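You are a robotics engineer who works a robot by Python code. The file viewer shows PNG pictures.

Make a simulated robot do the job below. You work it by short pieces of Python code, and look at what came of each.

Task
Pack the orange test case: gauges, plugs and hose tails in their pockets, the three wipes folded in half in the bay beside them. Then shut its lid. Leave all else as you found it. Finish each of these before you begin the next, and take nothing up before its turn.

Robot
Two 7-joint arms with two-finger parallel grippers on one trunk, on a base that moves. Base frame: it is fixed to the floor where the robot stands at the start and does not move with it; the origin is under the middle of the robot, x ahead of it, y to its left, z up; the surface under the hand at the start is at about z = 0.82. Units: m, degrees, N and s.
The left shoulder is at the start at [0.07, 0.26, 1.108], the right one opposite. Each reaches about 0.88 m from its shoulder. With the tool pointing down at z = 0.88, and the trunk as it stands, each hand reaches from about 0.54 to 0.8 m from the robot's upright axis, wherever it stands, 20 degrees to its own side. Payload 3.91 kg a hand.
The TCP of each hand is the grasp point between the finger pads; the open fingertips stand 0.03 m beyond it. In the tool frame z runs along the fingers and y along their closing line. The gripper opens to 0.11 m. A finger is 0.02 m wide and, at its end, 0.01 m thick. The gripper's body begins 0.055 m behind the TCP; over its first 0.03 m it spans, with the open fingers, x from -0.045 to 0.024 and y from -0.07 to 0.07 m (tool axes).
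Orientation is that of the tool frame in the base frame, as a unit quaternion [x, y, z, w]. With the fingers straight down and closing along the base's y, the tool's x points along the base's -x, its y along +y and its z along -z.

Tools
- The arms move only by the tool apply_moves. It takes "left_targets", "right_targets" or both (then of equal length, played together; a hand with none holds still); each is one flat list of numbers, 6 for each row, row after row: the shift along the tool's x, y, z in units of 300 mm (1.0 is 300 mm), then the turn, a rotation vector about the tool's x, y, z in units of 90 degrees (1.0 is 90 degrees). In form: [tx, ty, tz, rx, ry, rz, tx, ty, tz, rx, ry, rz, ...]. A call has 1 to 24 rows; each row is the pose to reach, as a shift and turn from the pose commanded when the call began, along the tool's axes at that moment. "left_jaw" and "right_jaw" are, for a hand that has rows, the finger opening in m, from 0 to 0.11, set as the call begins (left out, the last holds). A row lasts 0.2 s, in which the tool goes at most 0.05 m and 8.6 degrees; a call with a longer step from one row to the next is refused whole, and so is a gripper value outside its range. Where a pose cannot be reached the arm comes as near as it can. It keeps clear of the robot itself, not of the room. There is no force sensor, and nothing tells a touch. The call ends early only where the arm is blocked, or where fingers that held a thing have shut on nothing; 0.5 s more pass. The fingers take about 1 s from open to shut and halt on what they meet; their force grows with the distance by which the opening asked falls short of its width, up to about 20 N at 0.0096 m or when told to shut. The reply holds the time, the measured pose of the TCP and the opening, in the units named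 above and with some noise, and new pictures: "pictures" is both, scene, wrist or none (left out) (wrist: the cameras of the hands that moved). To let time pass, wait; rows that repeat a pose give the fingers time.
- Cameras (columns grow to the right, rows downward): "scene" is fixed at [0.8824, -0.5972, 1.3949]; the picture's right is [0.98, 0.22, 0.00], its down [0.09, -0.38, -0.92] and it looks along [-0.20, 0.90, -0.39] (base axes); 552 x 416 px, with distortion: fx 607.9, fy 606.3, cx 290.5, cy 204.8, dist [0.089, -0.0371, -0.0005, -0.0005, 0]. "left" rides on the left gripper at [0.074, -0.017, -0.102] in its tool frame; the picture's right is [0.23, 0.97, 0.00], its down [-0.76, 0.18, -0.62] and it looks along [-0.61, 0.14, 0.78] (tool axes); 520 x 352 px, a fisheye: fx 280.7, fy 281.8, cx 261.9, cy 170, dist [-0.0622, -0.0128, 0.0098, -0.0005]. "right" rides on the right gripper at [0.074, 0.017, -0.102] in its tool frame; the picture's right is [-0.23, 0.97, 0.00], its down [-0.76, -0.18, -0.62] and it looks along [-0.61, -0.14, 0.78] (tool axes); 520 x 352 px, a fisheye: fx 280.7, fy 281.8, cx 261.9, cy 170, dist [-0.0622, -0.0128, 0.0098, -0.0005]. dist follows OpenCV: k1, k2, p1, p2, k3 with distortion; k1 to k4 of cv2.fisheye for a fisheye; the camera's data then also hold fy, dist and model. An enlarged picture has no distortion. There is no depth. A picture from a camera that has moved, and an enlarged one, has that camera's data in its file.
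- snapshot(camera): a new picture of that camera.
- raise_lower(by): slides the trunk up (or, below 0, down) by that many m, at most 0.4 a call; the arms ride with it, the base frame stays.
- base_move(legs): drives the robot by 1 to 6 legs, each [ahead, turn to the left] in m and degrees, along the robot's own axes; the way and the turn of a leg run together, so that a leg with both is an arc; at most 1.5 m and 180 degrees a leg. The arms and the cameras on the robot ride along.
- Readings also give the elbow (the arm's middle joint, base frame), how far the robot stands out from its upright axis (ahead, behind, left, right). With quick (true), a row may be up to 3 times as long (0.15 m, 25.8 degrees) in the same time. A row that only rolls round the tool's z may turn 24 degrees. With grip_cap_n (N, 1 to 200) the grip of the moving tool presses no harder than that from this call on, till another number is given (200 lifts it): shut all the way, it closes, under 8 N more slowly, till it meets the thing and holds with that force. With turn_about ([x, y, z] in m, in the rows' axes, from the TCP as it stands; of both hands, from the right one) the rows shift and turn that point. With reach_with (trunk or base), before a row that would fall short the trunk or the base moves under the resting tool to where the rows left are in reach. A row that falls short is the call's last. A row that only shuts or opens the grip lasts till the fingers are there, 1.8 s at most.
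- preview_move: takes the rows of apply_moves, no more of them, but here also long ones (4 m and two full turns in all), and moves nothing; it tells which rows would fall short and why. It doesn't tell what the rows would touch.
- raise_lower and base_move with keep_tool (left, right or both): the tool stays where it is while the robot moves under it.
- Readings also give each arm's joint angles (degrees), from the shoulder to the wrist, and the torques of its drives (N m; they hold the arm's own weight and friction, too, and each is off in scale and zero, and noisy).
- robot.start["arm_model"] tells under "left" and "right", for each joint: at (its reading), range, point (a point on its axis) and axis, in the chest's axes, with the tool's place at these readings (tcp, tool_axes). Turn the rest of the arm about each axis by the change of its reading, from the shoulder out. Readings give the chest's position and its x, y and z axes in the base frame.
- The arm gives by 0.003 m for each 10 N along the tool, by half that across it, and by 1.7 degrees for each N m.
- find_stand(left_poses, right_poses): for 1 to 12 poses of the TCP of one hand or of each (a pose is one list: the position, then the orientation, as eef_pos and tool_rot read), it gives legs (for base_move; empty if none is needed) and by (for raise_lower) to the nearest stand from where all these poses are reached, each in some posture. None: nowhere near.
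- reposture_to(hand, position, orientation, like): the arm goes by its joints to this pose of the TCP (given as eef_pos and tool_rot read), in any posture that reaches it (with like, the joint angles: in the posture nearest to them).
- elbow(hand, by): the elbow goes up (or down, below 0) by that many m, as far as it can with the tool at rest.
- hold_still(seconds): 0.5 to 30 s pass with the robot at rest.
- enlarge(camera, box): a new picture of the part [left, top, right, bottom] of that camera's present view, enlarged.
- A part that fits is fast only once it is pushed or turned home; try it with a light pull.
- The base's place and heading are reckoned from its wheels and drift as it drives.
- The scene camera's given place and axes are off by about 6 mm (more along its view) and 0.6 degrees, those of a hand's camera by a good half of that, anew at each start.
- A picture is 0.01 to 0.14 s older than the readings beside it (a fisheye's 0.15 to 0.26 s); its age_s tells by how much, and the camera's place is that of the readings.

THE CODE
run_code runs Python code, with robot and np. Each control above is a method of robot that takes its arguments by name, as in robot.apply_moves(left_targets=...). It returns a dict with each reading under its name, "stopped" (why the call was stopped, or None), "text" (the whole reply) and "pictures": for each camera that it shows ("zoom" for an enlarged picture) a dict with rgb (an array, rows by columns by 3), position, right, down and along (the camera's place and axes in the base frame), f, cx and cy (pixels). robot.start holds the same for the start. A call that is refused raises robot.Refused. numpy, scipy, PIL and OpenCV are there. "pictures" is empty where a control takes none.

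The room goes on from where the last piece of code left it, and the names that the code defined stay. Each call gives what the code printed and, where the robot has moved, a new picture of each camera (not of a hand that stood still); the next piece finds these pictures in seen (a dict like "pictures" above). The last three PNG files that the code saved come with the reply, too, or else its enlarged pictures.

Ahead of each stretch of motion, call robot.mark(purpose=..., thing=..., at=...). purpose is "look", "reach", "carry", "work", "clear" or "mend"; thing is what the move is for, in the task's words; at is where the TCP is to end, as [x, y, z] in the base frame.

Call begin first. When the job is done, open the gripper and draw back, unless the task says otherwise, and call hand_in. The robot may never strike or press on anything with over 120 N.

Request:
begin()

```text
The code runs in /workdir/runs/start0.
t: 0.0
left_eef_pos: [0.5651, 0.2846, 1.1308]
left_tool_rot: [-0.003, 1.0, -0.001, -0.002]
left_width: 0.11
left_joint angles: [140.7, 17.9, -137.7, 77.4, -77.2, 52.0, 134.7]
left_joint torques: [21.14, -1.36, 3.67, -4.38, -0.01, 0.4, 0.17]
left_elbow: [0.32, 0.357, 1.377]
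right_eef_pos: [0.5612, -0.1189, 1.2058]
right_tool_rot: [0.0, 1.0, 0.0, 0.0]
right_width: 0.11
right_joint angles: [144.3, -8.6, -146.7, 58.3, -77.3, 77.1, 135.1]
right_joint torques: [25.26, 5.83, 0.47, -4.94, 0.01, 0.14, -0.2]
right_elbow: [0.308, -0.186, 1.394]
trunk travel left (down, up): [-0.618, 0.322]
robot x, y, heading: [0.0008, 0.0002, 0.1]
stands out: [0.62, 0.28, 0.44, 0.32]
chest position: [0.0002, 0.0001, 1.1077]
chest axes: [[1.0, 0.0, -0.0002], [0.0, 1.0, -0.0001], [0.0002, 0.0001, 1.0]]
at 0 s; pictures: scene, right, left
```

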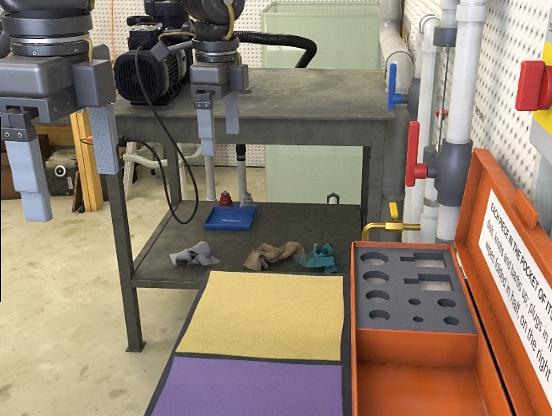

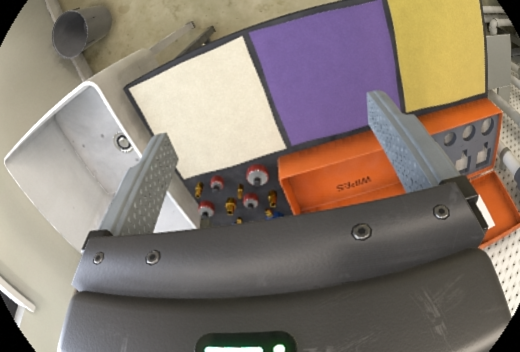

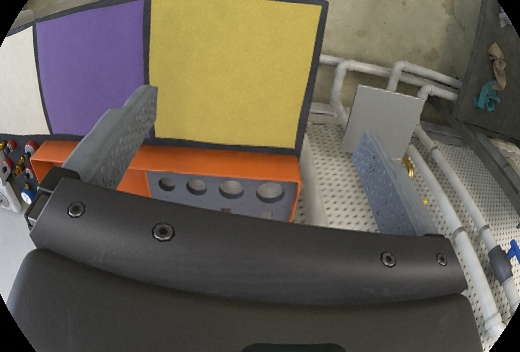

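```python
import numpy as np, cv2, json
from PIL import Image
print({k:(v if k not in('pictures','text') else None) for k,v in robot.start.items()})
for k,p in robot.start['pictures'].items():
    print(k,{a:(b if a!='rgb' else b.shape) for a,b in p.items()})
r=robot.enlarge(camera='scene',box=[340,140,552,416])
r=robot.enlarge(camera='right',box=[170,130,310,240])
r=robot.enlarge(camera='left',box=[0,110,330,250])
```

```text
{'stopped': None, 'text': None, 't': 0.0, 'left_eef_pos': [0.5651, 0.2846, 1.1308], 'left_tool_rot': [-0.003, 1.0, -0.001, -0.002], 'left_width': 0.11, 'left_joint angles': [140.7, 17.9, -137.7, 77.4, -77.2, 52.0, 134.7], 'left_joint torques': [21.14, -1.36, 3.67, -4.38, -0.01, 0.4, 0.17], 'left_elbow': [0.32, 0.357, 1.377], 'right_eef_pos': [0.5612, -0.1189, 1.2058], 'right_tool_rot': [0.0, 1.0, 0.0, 0.0], 'right_width': 0.11, 'right_joint angles': [144.3, -8.6, -146.7, 58.3, -77.3, 77.1, 135.1], 'right_joint torques': [25.26, 5.83, 0.47, -4.94, 0.01, 0.14, -0.2], 'right_elbow': [0.308, -0.186, 1.394], 'trunk travel left (down, up)': [-0.618, 0.322], 'robot x, y, heading': [0.0008, 0.0002, 0.1], 'stands out': [0.62, 0.28, 0.44, 0.32], 'chest position': [0.0002, 0.0001, 1.1077], 'chest axes': [[1.0, 0.0, -0.0002], [0.0, 1.0, -0.0001], [0.0002, 0.0001, 1.0]], 'pictures': None, 'arm_model': {'left': {'at': [140.72, 17.94, -137.67, 77.38, -77.21, 51.99, 134.66], 'range': [[-66.0, 170.0], [-23.0, 147.0], [-147.0, 147.0], [2.0, 144.0], [-84.0, 84.0], [-115.0, 115.0], [-172.0, 172.0]], 'point': [[0.0698, 0.1877, 0.0001], [0.0698, 0.26, 0.0001], [0.1382, 0.295, 0.0837], [0.3195, 0.3567, 0.2693], [0.5228, 0.2409, 0.2614], [0.5654, 0.2845, 0.2134], [0.5652, 0.2845, 0.1584]], 'axis': [[0.0, -1.0, -0.0001], [-0.7742, -0.0001, 0.633], [-0.6022, -0.308, -0.7365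], [0.3771, 0.7034, -0.6025], [-0.4339, -0.4405, -0.7859], [-0.7144, 0.6997, 0.0022], [0.0039, 0.0008, 1.0]], 'slides': [False, False, False, False, False, False, False], 'tcp': [0.5647, 0.2844, 0.0234], 'tool_axes': [[-1.0, -0.0044, 0.0039], [-0.0044, 1.0, -0.0008], [-0.0039, -0.0008, -1.0]]}, 'right': {'at': [144.33, -8.64, -146.69, 58.27, -77.32, 77.12, 135.13], 'range': [[-66.0, 170.0], [-23.0, 147.0], [-147.0, 147.0], [2.0, 144.0], [-84.0, 84.0], [-115.0, 115.0], [-172.0, 172.0]], 'point': [[0.0698, -0.1879, 0.0001], [0.0698, -0.2603, 0.0001], [0.1352, -0.2432, 0.0912], [0.3075, -0.1866, 0.2868], [0.5072, -0.066, 0.3057], [0.5608, -0.1193, 0.2884], [0.5608, -0.1193, 0.2334]], 'axis': [[0.0, -1.0, -0.0001], [0.8125, 0.0001, -0.583], [0.5764, 0.1501, 0.8033], [-0.5194, 0.8262, 0.2182], [0.1584, -0.1579, 0.9747], [0.7052, 0.709, 0.0002], [-0.0004, 0.0006, -1.0]], 'slides': [False, False, False, False, False, False, False], 'tcp': [0.5607, -0.1192, 0.0984], 'tool_axes': [[-1.0, -0.0003, 0.0004], [-0.0003, 1.0, 0.0006], [-0.0004, 0.0006, -1.0]]}}}
scene {'position': array([ 0.8824, -0.5972,  1.3949]), 'right': array([0.9753, 0.2208, 0.    ]), 'down': array([ 0.0865, -0.3821, -0.9201]), 'along': array([-0.2032,  0.8973, -0.3918]), 'f': 607.9, 'cx': 290.5, 'cy': 204.8, 'fy': 606.3, 'dist': array([ 0.089 , -0.0371, -0.0005, -0.0005,  0.    ]), 'model': 'radial', 'age_s': 0.043, 'rgb': (416, 552, 3)}
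right {'position': array([ 0.4872, -0.1018,  1.3071]), 'right': array([ 2.270e-01,  9.739e-01, -1.000e-04]), 'down': array([ 0.7625, -0.1777,  0.6221]), 'along': array([ 0.6059, -0.1413, -0.783 ]), 'f': 280.7, 'cx': 261.9, 'cy': 170.0, 'fy': 281.8, 'dist': array([-0.0622, -0.0128,  0.0098, -0.0005]), 'model': 'fisheye', 'age_s': 0.185, 'rgb': (352, 520, 3)}
left {'position': array([0.4912, 0.2662, 1.2336]), 'right': array([-0.2315,  0.9728, -0.    ]), 'down': array([0.7638, 0.1818, 0.6194]), 'along': array([ 0.6025,  0.1434, -0.7851]), 'f': 280.7, 'cx': 261.9, 'cy': 170.0, 'fy': 281.8, 'dist': array([-0.0622, -0.0128,  0.0098, -0.0005]), 'model': 'fisheye', 'age_s': 0.199, 'rgb': (352, 520, 3)}
at 0 s; pictures: 002_zoom.png, 003_zoom.png, 004_zoom.png
```

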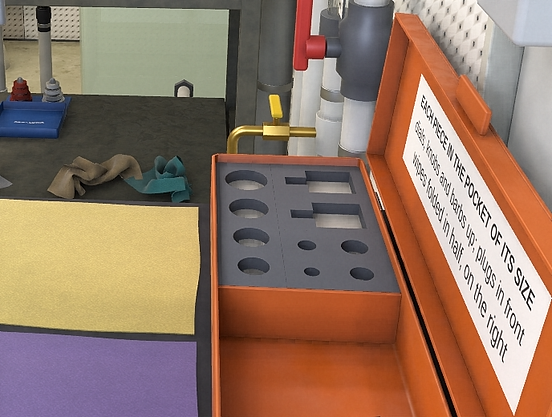

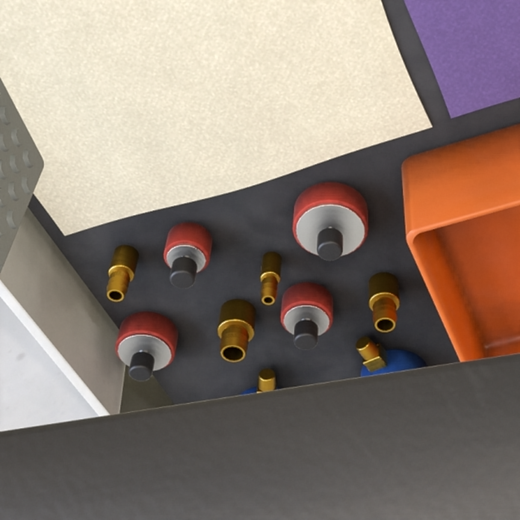

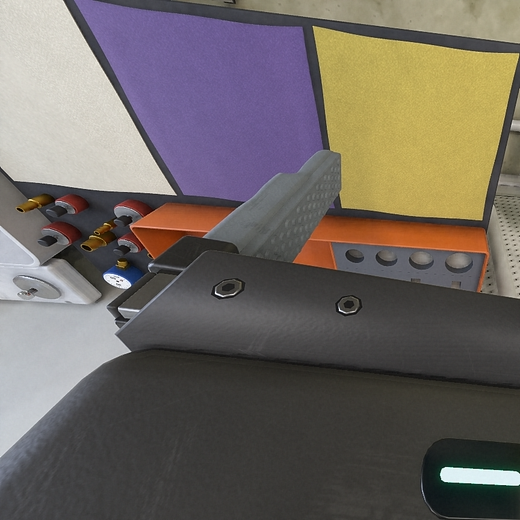

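```python
from scipy.spatial.transform import Rotation as Rot, Slerp
def camR(p): return np.array([p['right'],p['down'],p['along']],float)
def proj(p,P):
    P=np.atleast_2d(np.array(P,float)); c=(P-np.array(p['position']))@camR(p).T
    fx=p['f']; fy=p.get('fy',fx); m=p.get('model'); d=p.get('dist')
    if m=='fisheye':
        r=np.hypot(c[:,0],c[:,1]); th=np.arctan2(r,c[:,2])
        td=th*(1+d[0]*th**2+d[1]*th**4+d[2]*th**6+d[3]*th**8)
        s=td/np.maximum(r,1e-9); x=c[:,0]*s; y=c[:,1]*s
    else:
        z=np.maximum(c[:,2],1e-6); x=c[:,0]/z; y=c[:,1]/z
        if d is not None and m=='radial':
            r2=x*x+y*y; k=1+d[0]*r2+d[1]*r2**2+d[4]*r2**3
            k=np.where(r2>1.0,50,k)
            x,y=x*k+2*d[2]*x*y+d[3]*(r2+2*x*x), y*k+d[2]*(r2+2*y*y)+2*d[3]*x*y
    return np.stack([fx*x+p['cx'],fy*y+p['cy']],1)
def ray(p,uv):
    uv=np.atleast_2d(np.array(uv,float)); fx=p['f']; fy=p.get('fy',fx); m=p.get('model'); d=p.get('dist')
    x=(uv[:,0]-p['cx'])/fx; y=(uv[:,1]-p['cy'])/fy
    if m=='fisheye':
        td=np.hypot(x,y); th=td.copy()
        for _ in range(20):
            th=td/(1+d[0]*th**2+d[1]*th**4+d[2]*th**6+d[3]*th**8)
        s=np.sin(th)/np.maximum(td,1e-9); c=np.stack([x*s,y*s,np.cos(th)],1)
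    else:
        if m=='radial':
            K=np.eye(3); q=cv2.undistortPoints(np.stack([x,y],1)[:,None,:],K,np.array(d))[:,0]; x,y=q[:,0],q[:,1]
        c=np.stack([x,y,np.ones_like(x)],1); c/=np.linalg.norm(c,axis=1)[:,None]
    return c@camR(p)
def onz(p,uv,z):
    r=ray(p,uv); o=np.array(p['position']); t=(z-o[2])/r[:,2]
    return o+r*t[:,None]
def tri(obs):
    A=np.zeros((3,3));b=np.zeros(3);L=[]
    for p,uv in obs:
        r=ray(p,uv)[0];M=np.eye(3)-np.outer(r,r);A+=M;b+=M@np.array(p['position']);L.append((M,np.array(p['position'])))
    X=np.linalg.solve(A,b); return X,[round(float(np.linalg.norm(M@(X-o))),4) for M,o in L]
def ortho(p,z,x0,x1,y0,y1,res=0.001,grid=0.05,name=None):
    # picture: up = +x, left = +y
    xs=np.arange(x1,x0,-res); ys=np.arange(y1,y0,-res)
    X,Y=np.meshgrid(xs,ys,indexing='ij'); uv=proj(p,np.stack([X.ravel(),Y.ravel(),np.full(X.size,z)],1)).astype(np.float32)
    im=cv2.remap(np.ascontiguousarray(p['rgb']),uv[:,0].reshape(X.shape),uv[:,1].reshape(X.shape),cv2.INTER_CUBIC)
    if grid:
        ov=im.copy()
        for gx in np.arange(np.ceil(x0/grid)*grid,x1,grid):
            r=int(round((x1-gx)/res)); cv2.line(ov,(0,r),(im.shape[1],r),(0,255,255),1)
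        for gy in np.arange(np.ceil(y0/grid)*grid,y1,grid):
            c=int(round((y1-gy)/res)); cv2.line(ov,(c,0),(c,im.shape[0]),(0,255,255),1)
        im=cv2.addWeighted(im,0.7,ov,0.3,0)
        for gx in np.arange(np.ceil(x0/grid)*grid,x1,grid):
            cv2.putText(im,'%.2f'%gx,(2,int(round((x1-gx)/res))-2),cv2.FONT_HERSHEY_SIMPLEX,0.35,(0,255,0),1)
        for gy in np.arange(np.ceil(y0/grid)*grid,y1,grid):
            cv2.putText(im,'%.2f'%gy,(int(round((y1-gy)/res))+2,10),cv2.FONT_HERSHEY_SIMPLEX,0.35,(0,255,0),1)
    if name: Image.fromarray(im).save(name)
    return im
S0=robot.start['pictures']
for k in S0: ortho(S0[k],0.82,0.3,1.15,-0.65,0.55,res=0.0012,name=f'o_{k}.png')
```

```text
at 0 s; pictures: o_scene.png, o_right.png, o_left.png
```

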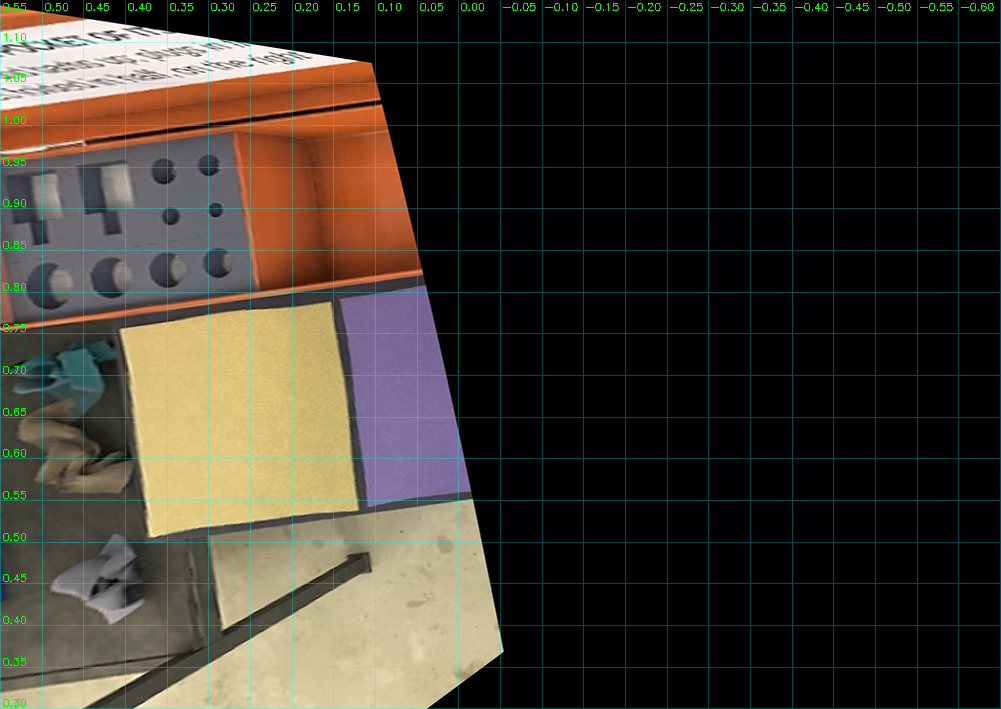

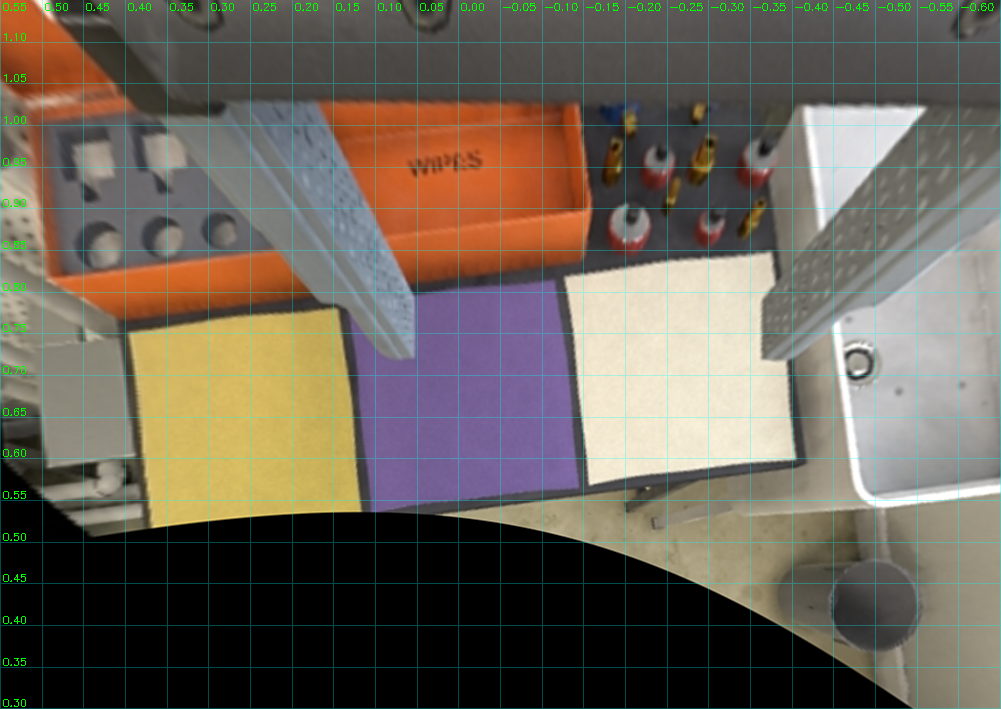

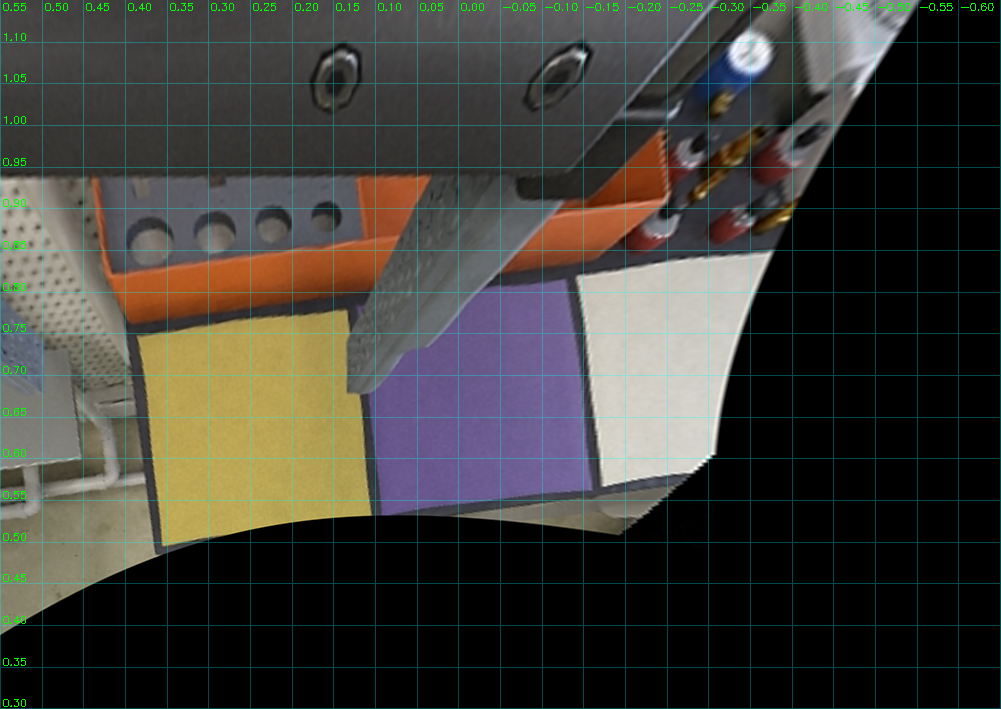

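```python
def zoom(cam,box):
    r=robot.enlarge(camera=cam,box=[int(b) for b in box]); return r['pictures']['zoom']
Zs1=zoom('scene',[350,235,480,345])
Zr1=zoom('right',[410,95,510,195])
Zl1=zoom('left',[135,140,315,240])
for z in (Zs1,Zr1,Zl1): print({a:(b if a!='rgb' else b.shape) for a,b in z.items()})
```

```text
{'position': array([ 0.8824, -0.5972,  1.3949]), 'right': array([0.9753, 0.2208, 0.    ]), 'down': array([ 0.0865, -0.3821, -0.9201]), 'along': array([-0.2032,  0.8973, -0.3918]), 'f': 2308.6, 'cx': -193.5, 'cy': -114.2, 'age_s': 0.043, 'rgb': (417, 552, 3)}
{'position': array([ 0.4872, -0.1018,  1.3071]), 'right': array([ 2.270e-01,  9.739e-01, -1.000e-04]), 'down': array([ 0.7625, -0.1777,  0.6221]), 'along': array([ 0.6059, -0.1413, -0.783 ]), 'f': 613.3, 'cx': -367.4, 'cy': 351.2, 'age_s': 0.185, 'rgb': (520, 520, 3)}
{'position': array([0.4912, 0.2662, 1.2336]), 'right': array([-0.2315,  0.9728, -0.    ]), 'down': array([0.7638, 0.1818, 0.6194]), 'along': array([ 0.6025,  0.1434, -0.7851]), 'f': 737.7, 'cx': 374.4, 'cy': 199.9, 'age_s': 0.199, 'rgb': (520, 520, 3)}
at 0 s; pictures: 005_zoom.png, 006_zoom.png, 007_zoom.png
```

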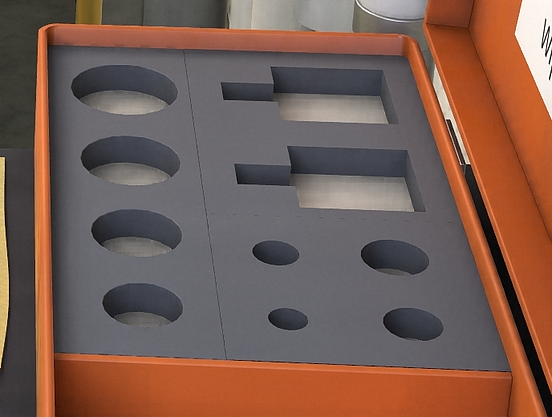

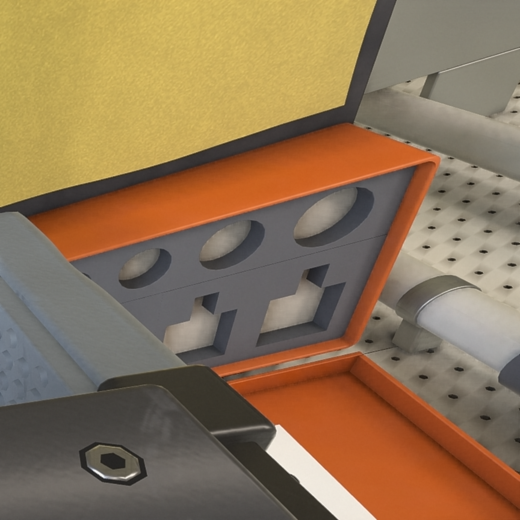

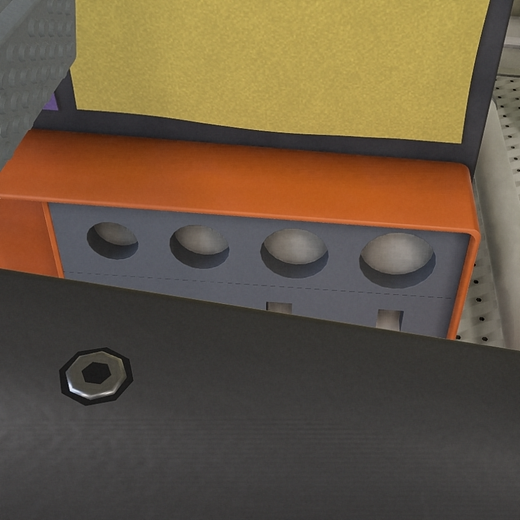

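```python
print('big pocket',tri([(Zs1,(124.5,89.5)),(Zr1,(333,216)),(Zl1,(397,260))]))
print('2nd',tri([(Zs1,(130,160)),(Zr1,(232,244.5)),(Zl1,(294.5,253))]))
print('3rd',tri([(Zs1,(136.5,233)),(Zr1,(144.5,268)),(Zl1,(199.5,246.5))]))
print('4th',tri([(Zs1,(142.5,305)),(Zl1,(112.5,240))]))
print('slot corner',tri([(Zs1,(220,82)),(Zr1,(329,264)),(Zl1,(403,311))]))
print('case corner',tri([(Zs1,(41,27)),(Zr1,(438,158)),(Zl1,(479,233))]))
print('yellow corner',tri([(S0['scene'],(343,276)),(Zr1,(345,105)),(Zl1,(462,143))]))
print('yellow corner2',tri([(S0['scene'],(340,361)),(Zl1,(76,110))]))
print('case bottom corner',tri([(Zr1,(354,124)),(Zl1,(468,166))]))
for zf in (0.866,0.87):
  for nm,uv in dict(p1=[(71,90),(178,89)],p2=[(80,160),(180,160)],p3=[(91,233),(182,233)],p4=[(102,305),(183,305)],h1=[(252,253),(299,253)],h2=[(361,257),(429,258)],h3=[(268,319),(308,319)],h4=[(383,324),(443,325)]).items():
    P=onz(Zs1,uv,zf); print(nm,P.mean(0).round(4),np.linalg.norm(P[0]-P[1]).round(4))
print(robot.find_stand(right_poses=[[1.03,-0.3,0.86,0,1,0,0],[0.88,0.36,0.9,0,1,0,0]]))
print(robot.find_stand(right_poses=[[1.5,-0.3,0.86,0,1,0,0]]))
```

```text
big pocket (array([0.81095345, 0.36112237, 0.88324062]), [0.007, 0.0035, 0.0063])
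2nd (array([0.81956196, 0.29502204, 0.88414291]), [0.007, 0.0035, 0.0064])
3rd (array([0.8275938 , 0.23509578, 0.88420848]), [0.0072, 0.0038, 0.0063])
4th (array([0.83644614, 0.17881307, 0.88506783]), [0.0066, 0.0066])
slot corner (array([0.85506069, 0.37608514, 0.88459999]), [0.006, 0.0026, 0.0058])
case corner (array([0.76839089, 0.40066054, 0.89288716]), [0.0048, 0.0019, 0.0053])
yellow corner (array([0.75232877, 0.39240189, 0.8232079 ]), [0.0071, 0.0028, 0.0073])
yellow corner2 (array([0.78485309, 0.13879759, 0.82490626]), [0.0066, 0.0066])
case bottom corner (array([0.7581407 , 0.39357497, 0.83570513]), [0.0032, 0.0032])
p1 [0.8139 0.4025 0.866 ] 0.052
p2 [0.823  0.3347 0.866 ] 0.0457
p3 [0.8317 0.2721 0.866 ] 0.0393
p4 [0.8393 0.2167 0.866 ] 0.0332
h1 [0.8909 0.269  0.866 ] 0.02
h2 [0.9405 0.2766 0.866 ] 0.0287
h3 [0.8978 0.2195 0.866 ] 0.0162
h4 [0.9472 0.2267 0.866 ] 0.0241
p1 [0.8145 0.3949 0.87  ] 0.0516
p2 [0.8235 0.3276 0.87  ] 0.0454
p3 [0.8321 0.2655 0.87  ] 0.039
p4 [0.8396 0.2106 0.87  ] 0.033
h1 [0.8909 0.2625 0.87  ] 0.0199
h2 [0.9401 0.27   0.87  ] 0.0285
h3 [0.8977 0.2134 0.87  ] 0.0161
h4 [0.9467 0.2205 0.87  ] 0.0239
{'stopped': None, 'text': 'legs: [[0.3, 0.0], [0.0, 60.0]]\nby: 0.0', 'legs': [[0.3, 0.0], [0.0, 60.0]], 'by': 0.0, 'pictures': {}}
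{'stopped': None, 'text': 'legs: None\nby: None', 'legs': None, 'by': None, 'pictures': {}}
at 0 s; pictures: scene
```

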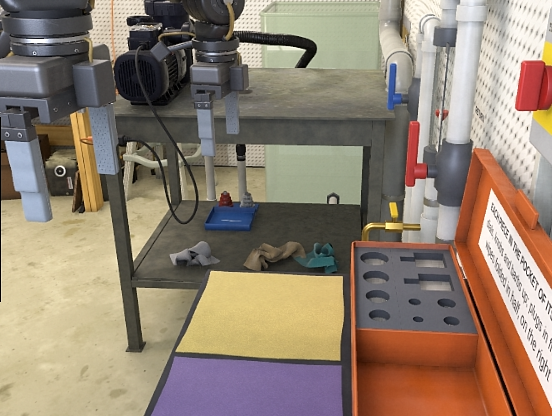

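```python
from scipy.optimize import least_squares
AM=robot.start['arm_model']
def fk_chest(h,q,full=False):
    m=AM[h]; R=np.eye(3); t=np.zeros(3); pts=[]
    for i in range(7):
        a=np.array(m['axis'][i]); a=a/np.linalg.norm(a); p=np.array(m['point'][i])
        pts.append(R@p+t)
        Ri=Rot.from_rotvec(a*np.radians(q[i]-m['at'][i])).as_matrix()
        t=R@(p-Ri@p)+t; R=R@Ri
    P=R@np.array(m['tcp'])+t; Rt=R@np.array(m['tool_axes']).T
    return (P,Rt,pts) if full else (P,Rt)
def Rz(d): return Rot.from_euler('z',d,degrees=True).as_matrix()
RD=np.array([[-1,0,0],[0,1,0],[0,0,-1.]])
def toolR(yaw,tilt=0,roll=0):
    # yaw about world z; tilt>0: fingers point ahead (about closing line); roll about the ahead axis
    return Rz(yaw)@Rot.from_euler('x',roll,degrees=True).as_matrix()@Rot.from_euler('y',-tilt,degrees=True).as_matrix()@RD
def ik(h,P,R,stand,q0=None,margin=3):
    x,y,hd,z=stand; Rb=Rz(hd); Pc=Rb.T@(np.array(P)-[x,y,z]); Rc=Rb.T@R
    rg=np.array(AM[h]['range']); q0=np.array(AM[h]['at'] if q0 is None else q0,float)
    q0=np.clip(q0,rg[:,0]+margin+.01,rg[:,1]-margin-.01)
    def f(q):
        p,r=fk_chest(h,q); return np.r_[(p-Pc)*1000,Rot.from_matrix(r@Rc.T).as_rotvec()*300,(q-q0)*0.003]
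    s=least_squares(f,q0,bounds=(rg[:,0]+margin,rg[:,1]-margin),max_nfev=60)
    return s.x,np.linalg.norm(s.fun[:6])
for pp in ([1.0,-0.26,0.86],[1.05,-0.26,0.86],[1.1,-0.26,0.86],[1.15,-0.26,0.86],[1.2,-0.26,0.86],[1.25,-0.26,0.86],[1.1,0,0.9],[1.2,0,0.9],[1.15,0.2,0.9]):
    r=robot.find_stand(right_poses=[pp+[0,1,0,0]]); print(pp,r['legs'],r['by'])
for z in (0.8,0.9,1.0,1.1,1.2):
    out=[]
    for d in np.arange(0.25,0.8,0.05):
        q,e=ik('right',[0.07+d,-0.26,0.86],toolR(0),(0,0,0,z)); out.append('%.2f:%d'%(d,e))
    print(z,out)
```

```text
[1.0, -0.26, 0.86] [[0.375, 0.0]] 0.0
[1.05, -0.26, 0.86] [[0.45, 0.0]] 0.0
[1.1, -0.26, 0.86] [[0.525, 0.0]] 0.0
[1.15, -0.26, 0.86] [[0.525, 0.0]] 0.0
[1.2, -0.26, 0.86] [[0.525, 0.0], [0.0, 15.0]] 0.0
[1.25, -0.26, 0.86] [[0.525, 0.0], [0.0, 30.0]] 0.0
[1.1, 0, 0.9] [[0.525, 0.0], [0.0, 15.0]] 0.0
[1.2, 0, 0.9] [[0.525, 0.0], [0.0, 30.0]] 0.0
[1.15, 0.2, 0.9] [[0.45, 0.0], [0.0, 60.0]] 0.0
0.8 ['0.25:16', '0.30:0', '0.35:0', '0.40:0', '0.45:0', '0.50:0', '0.55:18', '0.60:44', '0.65:73', '0.70:104', '0.75:135']
0.9 ['0.25:55', '0.30:32', '0.35:5', '0.40:0', '0.45:0', '0.50:0', '0.55:0', '0.60:8', '0.65:40', '0.70:73', '0.75:107']
1.0 ['0.25:69', '0.30:50', '0.35:23', '0.40:0', '0.45:0', '0.50:0', '0.55:0', '0.60:0', '0.65:18', '0.70:53', '0.75:89']
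1.1 ['0.25:64', '0.30:46', '0.35:22', '0.40:0', '0.45:0', '0.50:0', '0.55:0', '0.60:0', '0.65:8', '0.70:45', '0.75:82']
1.2 ['0.25:43', '0.30:28', '0.35:5', '0.40:0', '0.45:0', '0.50:0', '0.55:0', '0.60:0', '0.65:10', '0.70:48', '0.75:86']
at 0 s; pictures: scene
```

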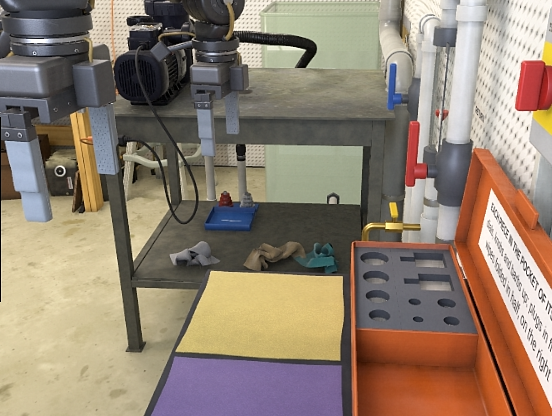

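```python
for pp in ([-1.0,0.26,0.86],[-1.2,0.26,0.86],[-1.3,0.26,0.86],[-1.5,0.26,0.86],[1.3,-0.26,0.86],[1.35,-0.26,0.86],[0.0,-1.2,0.86],[0.0,-1.4,0.86],[0.0,1.3,0.96],[1.3,0.0,0.96],[0.9,-0.9,0.96],[1.0,-1.0,0.96]):
    r=robot.find_stand(right_poses=[pp+[0,1,0,0]]); print(pp,r['legs'],r['by'])
Za=zoom('right',[20,0,300,140])
Zb=zoom('left',[260,0,520,260])
Zc=zoom('scene',[0,180,260,416])
```

```text
[-1.0, 0.26, 0.86] [[0.0, -33.7], [-0.5408, 0.0], [0.0, 3.7]] 0.0
[-1.2, 0.26, 0.86] [[0.0, -33.7], [-0.8112, 0.0], [0.0, 18.7]] 0.0
[-1.3, 0.26, 0.86] [[0.0, -21.8], [-0.8078, 0.0], [0.0, -8.2]] 0.0
[-1.5, 0.26, 0.86] [[0.0, -24.8], [-1.0738, 0.0], [0.0, 9.8]] 0.0
[1.3, -0.26, 0.86] [[0.0, -8.1], [0.5303, 0.0], [0.0, 38.1]] 0.0
[1.35, -0.26, 0.86] [[0.0, -8.1], [0.5303, 0.0], [0.0, 38.1]] 0.0
[0.0, -1.2, 0.86] [[0.0, -71.6], [0.4743, 0.0], [0.0, 71.6]] 0.0
[0.0, -1.4, 0.86] [[0.0, -74.1], [0.546, 0.0], [0.0, 59.1]] 0.0
[0.0, 1.3, 0.96] [[0.0, -70.0], [-0.8779, 0.0], [0.0, 130.0]] 0.0
[1.3, 0.0, 0.96] [[0.45, 0.0], [0.0, 60.0]] 0.0
[0.9, -0.9, 0.96] [[0.0, -63.4], [0.5031, 0.0], [0.0, 93.4]] 0.0
[1.0, -1.0, 0.96] [[0.0, -66.8], [0.5712, 0.0], [0.0, 96.8]] 0.0
at 0 s; pictures: scene, 033_zoom.png, 034_zoom.png, 035_zoom.png
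```

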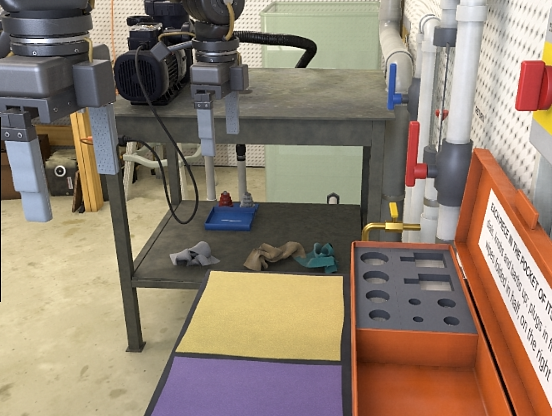

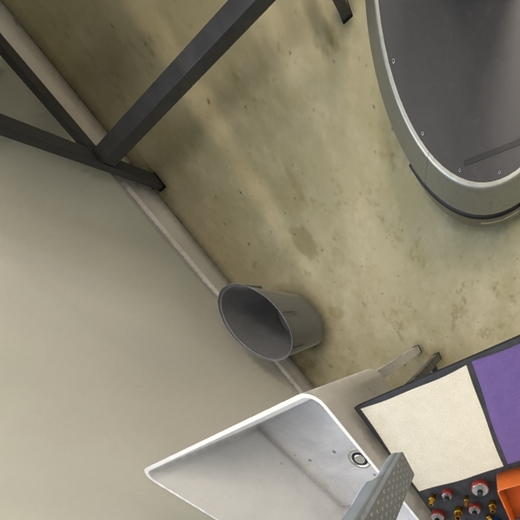

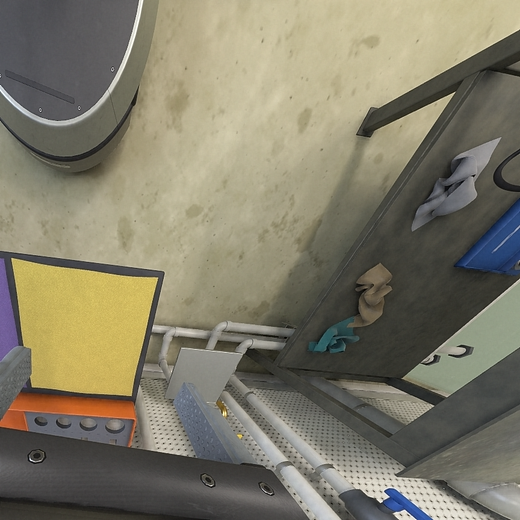

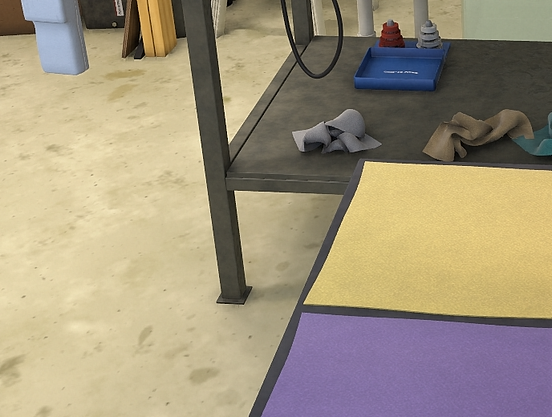

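```python
ims=[]
for z in (0.0,0.25):
    a=ortho(Za,z,-0.4,1.0,-0.8,0.6,res=0.003,grid=0.1); b=ortho(Zb,z,-0.4,1.0,-0.8,0.6,res=0.003,grid=0.1)
    ims.append(np.hstack([a,b]))
Image.fromarray(np.vstack(ims)).save('base.png')
```

```text
at 0 s; pictures: base.png
```

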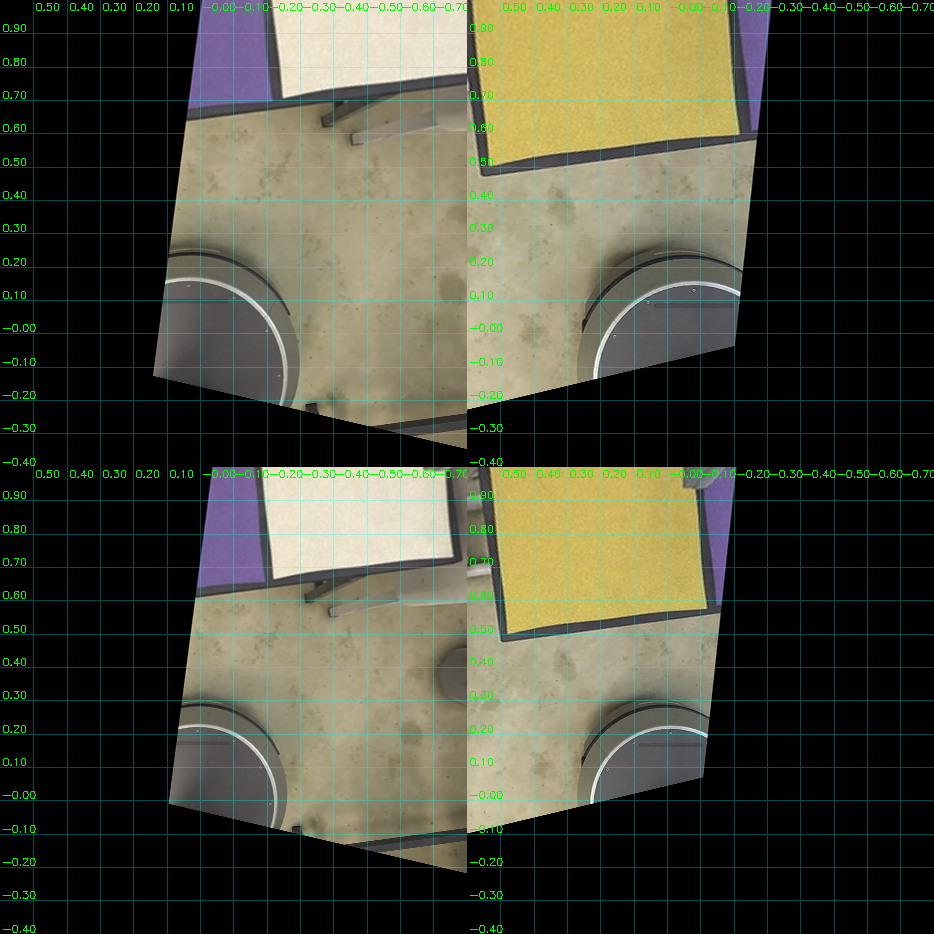

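```python
PTS={'g1':(1.01,-0.195,0.865),'g2':(1.03,-0.29,0.865),'pB':(0.87,-0.205,0.875),'p4':(0.935,-0.355,0.875),'t':(0.875,-0.345,0.875),
 'G1':(0.90,0.37,0.92),'G2':(0.91,0.30,0.92),'P1':(0.81,0.36,0.93),'P4':(0.836,0.18,0.93),'H':(0.94,0.19,0.93),'mid':(0.92,0.0,1.0),'midhi':(0.87,0.05,1.05)}
def arcend(L,turn):
    a=np.radians(turn); return L*np.sin(a)/a, L*(1-np.cos(a))/a
rg=np.array(AM['right']['range'])
for L,turn in [(0.27,45),(0.30,40),(0.27,52)]:
    x,y=arcend(L,turn); print('stand',round(x,3),round(y,3),turn,'shoulder',(Rz(turn)@[0.07,-0.26,0]+[x,y,0]).round(3))
    for tilt in (0,15):
      for yaw in (7,):
        for k,P in PTS.items():
            q,e=ik('right',P,toolR(yaw,tilt),(x,y,turn,1.108))
            print('  ',tilt,yaw,k,'%.1f'%e,q.round(0))
```

```text
stand 0.243 0.101 45 shoulder [ 0.476 -0.034  0.   ]
   0 7 g1 21.9 [ 131.   80. -144.   62.  -81.   13.  108.]
   0 7 g2 10.8 [ 119.   76. -144.   33.  -81.   25.   83.]
   0 7 pB 0.0 [ 57. 109. -64. 110. -81.   8. 131.]
   0 7 p4 0.0 [ 52. 107. -67.  68. -81.  15.  93.]
   0 7 t 0.0 [ 65. 116. -77.  87. -81.  11. 102.]
   0 7 G1 0.0 [ 109.   17. -124.   60.  -75.   30.  169.]
   0 7 G2 0.0 [ 109.   31. -115.   74.  -81.   20.  169.]
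   0 7 P1 52.5 [ 110.   16. -117.   66.  -81.   30.  169.]
   0 7 P4 57.3 [ 118.   50. -118.  100.  -81.   21.  169.]
   0 7 H 0.0 [ 124.   42. -137.   88.  -68.   26.  169.]
   0 7 mid 48.4 [ 146.   63. -144.  103.  -81.   21.  159.]
   0 7 midhi 27.4 [ 155.   56. -144.  111.  -81.   31.  169.]
   15 7 g1 0.0 [ 96.  97. -91.  85. -81.  -8. 115.]
   15 7 g2 0.0 [102.  98. -94.  63. -81.  -6.  92.]
   15 7 pB 0.0 [ 85. 115. -82. 120. -81.  -7. 133.]
   15 7 p4 0.0 [ 90. 115. -84.  81. -81.  -2.  94.]
   15 7 t 0.0 [ 90. 124. -84.  97. -81.  -2. 101.]
   15 7 G1 24.4 [ 105.   21. -110.   65.  -81.    6.  169.]
   15 7 G2 33.8 [ 107.   33. -109.   79.  -81.    4.  169.]
   15 7 P1 87.8 [ 109.   17. -114.   69.  -81.   16.  169.]
   15 7 P4 89.0 [ 116.   55. -112.  108.  -81.    5.  169.]
   15 7 H 18.4 [ 114.   50. -114.   95.  -81.    1.  169.]
   15 7 mid 41.9 [ 152.   67. -144.  114.  -81.    6.  166.]
   15 7 midhi 38.4 [ 159.   59. -144.  117.  -81.   18.  169.]
stand 0.276 0.101 40 shoulder [ 0.497 -0.054  0.   ]
   0 7 g1 9.7 [ 134.   79. -144.   76.  -81.   10.  118.]
   0 7 g2 12.9 [ 128.   78. -144.   52.  -81.   16.   95.]
   0 7 pB 103.7 [ 133.   87. -144.  103.  -81.    1.  138.]
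   0 7 p4 0.0 [ 49. 106. -61.  79. -81.  12. 100.]
   0 7 t 0.0 [ 63. 113. -73.  96. -81.   9. 108.]
   0 7 G1 0.0 [ 107.   11. -116.   58.  -79.   26.  169.]
   0 7 G2 10.0 [ 108.   23. -113.   71.  -81.   21.  169.]
   0 7 P1 58.6 [ 109.    7. -117.   61.  -81.   33.  169.]
   0 7 P4 72.5 [ 114.   42. -113.   98.  -81.   23.  169.]
   0 7 H 0.3 [ 113.   39. -115.   88.  -81.   18.  169.]
   0 7 mid 3.0 [ 149.   58. -144.  109.  -81.   25.  162.]
   0 7 midhi 14.6 [ 152.   51. -140.  112.  -81.   34.  169.]
   15 7 g1 0.0 [ 92.  93. -89.  93. -81.  -8. 122.]
   15 7 g2 0.0 [104.  96. -98.  75. -81.  -6. 101.]
   15 7 pB 0.0 [ 81. 110. -78. 127. -81.  -7. 140.]
   15 7 p4 0.0 [ 90. 113. -85.  90. -81.  -3. 100.]
   15 7 t 0.0 [ 90. 121. -84. 105. -81.  -3. 107.]
   15 7 G1 31.6 [ 105.   11. -110.   61.  -81.    8.  169.]
   15 7 G2 44.5 [ 106.   24. -108.   76.  -81.    6.  169.]
   15 7 P1 93.7 [ 109.    6. -115.   63.  -81.   20.  169.]
   15 7 P4 104.7 [ 112.   48. -107.  106.  -81.    7.  169.]
   15 7 H 33.4 [ 111.   43. -110.   94.  -81.    3.  169.]
   15 7 mid 6.5 [ 153.   63. -143.  120.  -81.   10.  169.]
   15 7 midhi 45.7 [ 156.   55. -139.  118.  -81.   22.  169.]
stand 0.234 0.114 52 shoulder [0.482 0.009 0.   ]
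   0 7 g1 0.0 [ 31. 100. -46.  65. -81.  14. 105.]
   0 7 g2 0.0 [ -8. 102. -37.  43. -66.  40.  93.]
   0 7 pB 0.0 [ 68. 119. -77. 106. -81.   8. 123.]
   0 7 p4 0.0 [ 63. 112. -81.  58. -81.  17.  83.]
   0 7 t 0.0 [ 71. 123. -85.  80. -81.  12.  93.]
   0 7 G1 5.4 [ 110.   33. -117.   70.  -81.   21.  169.]
   0 7 G2 9.2 [ 113.   44. -118.   82.  -81.   19.  169.]
   0 7 P1 68.3 [ 112.   31. -119.   75.  -81.   29.  169.]
   0 7 P4 56.7 [ 130.   63. -130.  108.  -81.   20.  169.]
   0 7 H 0.0 [ 132.   54. -142.   94.  -72.   22.  167.]
   0 7 mid 125.5 [ 144.   72. -144.   97.  -81.   15.  155.]
   0 7 midhi 111.8 [ 153.   63. -144.  110.  -81.   26.  169.]
   15 7 g1 0.0 [ 94. 107. -88.  81. -81.  -7. 108.]
   15 7 g2 0.0 [ 95. 106. -87.  56. -81.  -4.  84.]
   15 7 pB 0.0 [ 88. 127. -84. 116. -81.  -5. 124.]
   15 7 p4 0.0 [ 84. 124. -86.  75. -75.   5.  87.]
   15 7 t 0.0 [ 85. 133. -86.  91. -75.   3.  94.]
   15 7 G1 40.0 [ 108.   35. -112.   74.  -81.    6.  169.]
   15 7 G2 43.0 [ 111.   47. -113.   87.  -81.    3.  169.]
   15 7 P1 103.7 [ 111.   33. -114.   80.  -81.   13.  169.]
   15 7 P4 86.5 [ 131.   69. -126.  116.  -81.    4.  169.]
   15 7 H 18.6 [ 124.   63. -124.  102.  -81.    1.  169.]
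   15 7 mid 123.6 [ 148.   75. -144.  105.  -81.    1.  159.]
   15 7 midhi 116.6 [ 157.   65. -144.  114.  -81.   14.  169.]
at 0 s; pictures: none, as the robot has not moved
```

```python
Zs2=zoom('scene',[420,130,552,290])
Zs3=zoom('scene',[330,300,552,416])
Zl2=zoom('left',[0,130,60,220])
```

```text
at 0 s; pictures: 037_zoom.png, 038_zoom.png, 039_zoom.png
```

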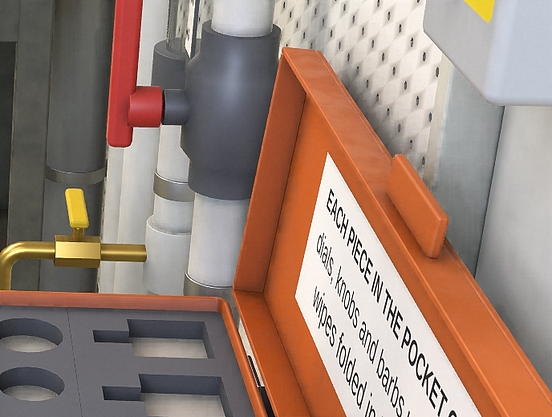

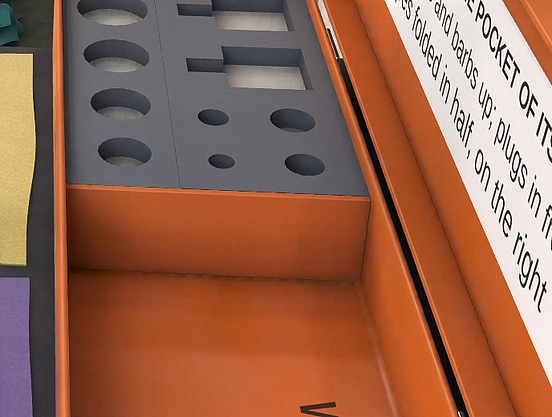

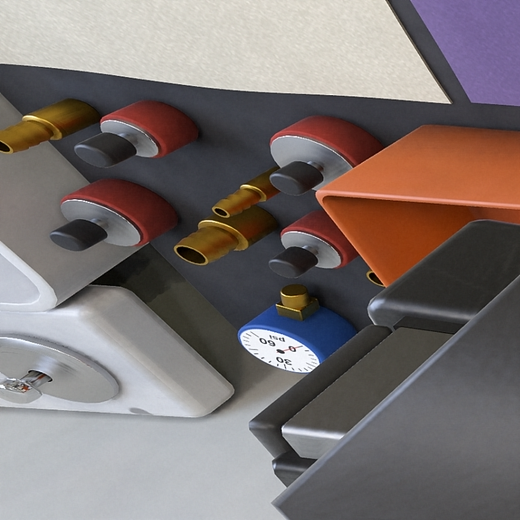

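```python
def onplane(p,uv,P0,n):
    r=ray(p,uv); o=np.array(p['position']); t=((np.array(P0)-o)@n)/(r@n); return o+r*t[:,None]
F=onz(Zs1,[(38,30),(38,410)],0.893); F2=onz(Zs3,[(52,20),(56,410)],0.893); print(F,F2)
d=F[0]-F2[1]; d/=np.linalg.norm(d); print('angle',np.degrees(np.arctan2(-d[0],d[1])))
V=d; U=np.array([d[1],-d[0],0])
c0=onz(Zs1,[(39,25),(415,35)],0.893); print(c0,(c0[1]-c0[0])@U,(c0[1]-c0[0])@V)
for nm,uv in dict(lid_bot=(232,290),lid_top=(283,48),lid_top_back=(320,52),lid_bot_in=(264,292),case_back=(224,299)).items():
    P=onplane(Zs2,[uv],c0[0],V)[0]; print(nm,P.round(3),'u',((P-c0[0])@U).round(3))
Zr2=zoom('right',[190,155,290,235])
```

```text
[[0.77068952 0.40328398 0.893     ]
 [0.81074912 0.09850016 0.893     ]] [[ 0.77880123  0.32578158  0.893     ]
 [ 0.82993566 -0.04410459  0.893     ]]
angle 7.543591462227697
[[0.77045565 0.40877739 0.893     ]
 [0.94853145 0.43804857 0.893     ]] 0.1803773316799106 0.005639979098834049
lid_bot [0.951 0.433 0.902] u 0.183
lid_top [0.966 0.435 1.078] u 0.197
lid_top_back [0.989 0.438 1.076] u 0.221
lid_bot_in [0.973 0.436 0.901] u 0.204
case_back [0.947 0.432 0.895] u 0.178
at 0 s; pictures: 040_zoom.png
```

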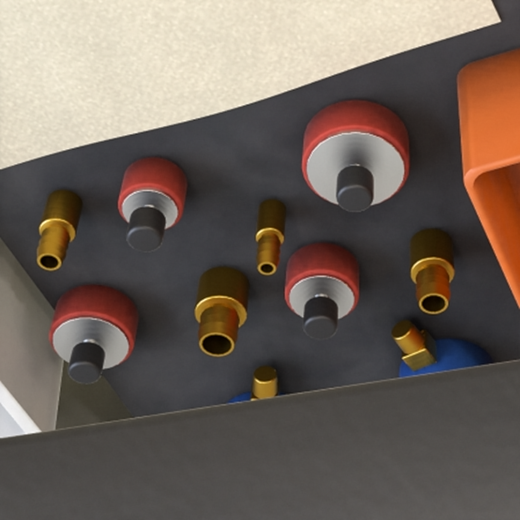

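```python
for nm,a,b in [('plugBig knob',(355,196),(287,184)),('plug s knob',(144,236),(91,156)),('plug L knob',(86,370),(70,240)),('plug m knob',(320,323),(284,268)),('tail big',(217,344),(190,255)),('tail tiny',(267,268),(220,212)),('tail s',(49,260),(3,147))]:
    print(nm,tri([(Zr2,a),(Zl2,b)]))
print('stem',tri([(Zr2,(266,373)),(Zl2,(293,290))]))
print('case corner',tri([(Zr2,(468,178)),(Zl2,(318,192))]), tri([(Zr2,(460,68)),(Zl2,(423,125))]))
print('dial',onz(Zl2,[(279,351)],0.86),onz(Zl2,[(279,351)],0.855))
for nm,uv in dict(pB=[(303,160),(410,160)],ps=[(118,205),(186,200)],pL=[(49,330),(138,330)],pm=[(285,285),(359,285)],tb=[(194,312),(248,308)],tt=[(256,235),(285,235)],ts=[(39,228),(79,226)],tm=[(411,268),(454,266)]).items():
    P=onz(Zr2,uv,0.845); print(nm,P.mean(0).round(4),np.linalg.norm(P[0]-P[1]).round(4))
```

```text
plugBig knob (array([ 0.85587772, -0.1967253 ,  0.8729868 ]), [0.0002, 0.0002])
plug s knob (array([ 0.8564916 , -0.28801823,  0.87502285]), [0.0007, 0.0007])
plug L knob (array([ 0.93156006, -0.34233151,  0.87292266]), [0.0005, 0.0005])
plug m knob (array([ 0.92689033, -0.22983425,  0.87264996]), [0.0009, 0.0009])
tail big (array([ 0.92724338, -0.27801001,  0.87411284]), [0.0004, 0.0004])
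tail tiny (array([ 0.886412  , -0.24306591,  0.87387967]), [0.0001, 0.0001])
tail s (array([ 0.86216895, -0.33299257,  0.87337532]), [0.0009, 0.0009])
stem (array([ 0.98252755, -0.27271006,  0.84470475]), [0.0005, 0.0005])
case corner (array([ 0.82972345, -0.14629788,  0.90277284]), [0.0012, 0.0012]) (array([ 0.82750239, -0.14560056,  0.8361612 ]), [0.0006, 0.0006])
dial [[ 1.03176259 -0.29021614  0.86      ]] [[ 1.0389971  -0.29766283  0.855     ]]
pB [ 0.8597 -0.1973  0.845 ] 0.046
ps [ 0.8629 -0.2908  0.845 ] 0.0304
pL [ 0.9336 -0.3442  0.845 ] 0.0424
pm [ 0.9292 -0.2306  0.845 ] 0.0343
tb [ 0.9344 -0.281   0.845 ] 0.0257
tt [ 0.8935 -0.2452  0.845 ] 0.013
ts [ 0.8673 -0.336   0.845 ] 0.0181
tm [ 0.9295 -0.1784  0.845 ] 0.0197
at 0 s; pictures: none, as the robot has not moved
```

```python
Zs4=zoom('scene',[400,0,552,200])
Zr3=zoom('right',[440,130,520,280])
Zl3=zoom('left',[280,90,440,240])
```

```text
at 0 s; pictures: 041_zoom.png, 042_zoom.png, 043_zoom.png
```

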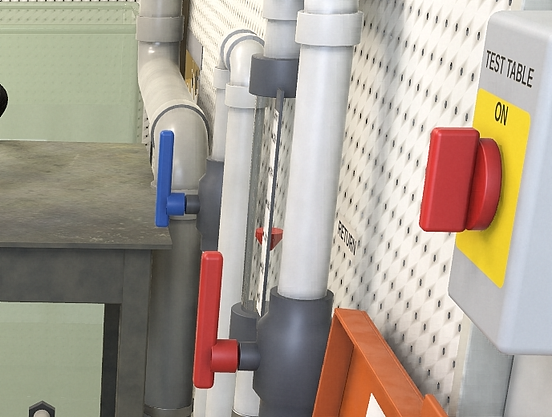

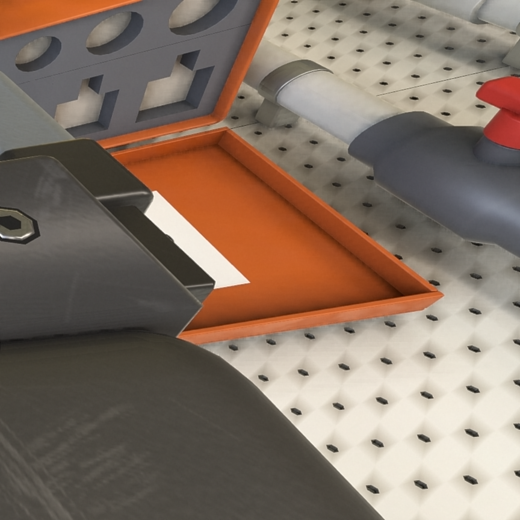

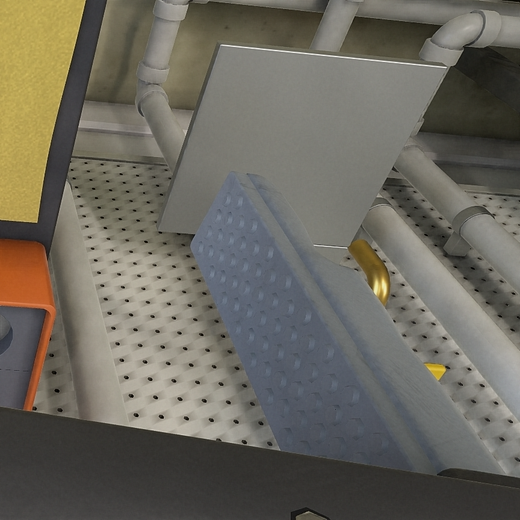

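```python
C0=np.array([0.768,0.401,0.0])
def uvz(P): P=np.atleast_2d(P)-C0; return np.stack([P@U,P@V,P[:,2]],1).round(3)
print('table back edge',uvz(onz(Zl2,[(232,395),(255,410),(240,350)],0.825)))
print('lid top corner',uvz(tri([(Zs2,(285,49)),(Zr3,(441,295))])[0]),uvz(tri([(Zs2,(232,290)),(Zr3,(226,128))])[0]))
for u in (0.13,0.16,0.19,0.22,0.25,0.28):
    print(u,'handle',uvz(onplane(Zs4,[(432,128),(421,230)],C0+U*u,U)).tolist(),'face',uvz(onplane(Zs4,[(492,14),(449,280),(503,345)],C0+U*u,U)).tolist(),'conduit',uvz(onplane(Zs4,[(468,340)],C0+U*u,U)).tolist())
hs=[(373,489),(420,486),(470,479),(378,443),(423,439),(470,434),(332,447)]
for u in (0.25,0.3,0.35): print(u,uvz(onplane(Zr3,hs,C0+U*u,U)).tolist())
```

```text
table back edge [[ 0.272 -0.849  0.825]
 [ 0.291 -0.843  0.825]
 [ 0.216 -0.807  0.825]]
lid top corner [[0.201 0.006 1.075]] [[0.185 0.007 0.898]]
0.13 handle [[0.13, -0.458, 1.302], [0.13, -0.464, 1.261]] face [[0.13, -0.513, 1.352], [0.13, -0.512, 1.254], [0.13, -0.582, 1.251]] conduit [[0.13, -0.546, 1.241]]
0.16 handle [[0.16, -0.347, 1.283], [0.16, -0.354, 1.234]] face [[0.16, -0.414, 1.343], [0.16, -0.412, 1.225], [0.16, -0.496, 1.222]] conduit [[0.16, -0.453, 1.209]]
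0.19 handle [[0.19, -0.236, 1.264], [0.19, -0.244, 1.206]] face [[0.19, -0.314, 1.334], [0.19, -0.312, 1.196], [0.19, -0.41, 1.193]] conduit [[0.19, -0.359, 1.178]]
0.22 handle [[0.22, -0.125, 1.246], [0.22, -0.134, 1.179]] face [[0.22, -0.214, 1.325], [0.22, -0.212, 1.167], [0.22, -0.324, 1.164]] conduit [[0.22, -0.266, 1.147]]
0.25 handle [[0.25, -0.014, 1.227], [0.25, -0.024, 1.152]] face [[0.25, -0.114, 1.317], [0.25, -0.112, 1.139], [0.25, -0.239, 1.135]] conduit [[0.25, -0.173, 1.115]]
0.28 handle [[0.28, 0.097, 1.208], [0.28, 0.086, 1.125]] face [[0.28, -0.014, 1.308], [0.28, -0.012, 1.11], [0.28, -0.153, 1.106]] conduit [[0.28, -0.08, 1.084]]
0.25 [[0.25, -0.104, 1.171], [0.25, -0.079, 1.172], [0.25, -0.052, 1.171], [0.25, -0.077, 1.145], [0.25, -0.052, 1.146], [0.25, -0.027, 1.146], [0.25, -0.103, 1.144]]
0.3 [[0.3, -0.074, 1.16], [0.3, -0.047, 1.161], [0.3, -0.017, 1.16], [0.3, -0.045, 1.132], [0.3, -0.018, 1.132], [0.3, 0.01, 1.133], [0.3, -0.073, 1.131]]
0.35 [[0.35, -0.043, 1.148], [0.35, -0.015, 1.149], [0.35, 0.017, 1.148], [0.35, -0.013, 1.118], [0.35, 0.016, 1.119], [0.35, 0.046, 1.119], [0.35, -0.043, 1.117]]
at 0 s; pictures: none, as the robot has not moved
```

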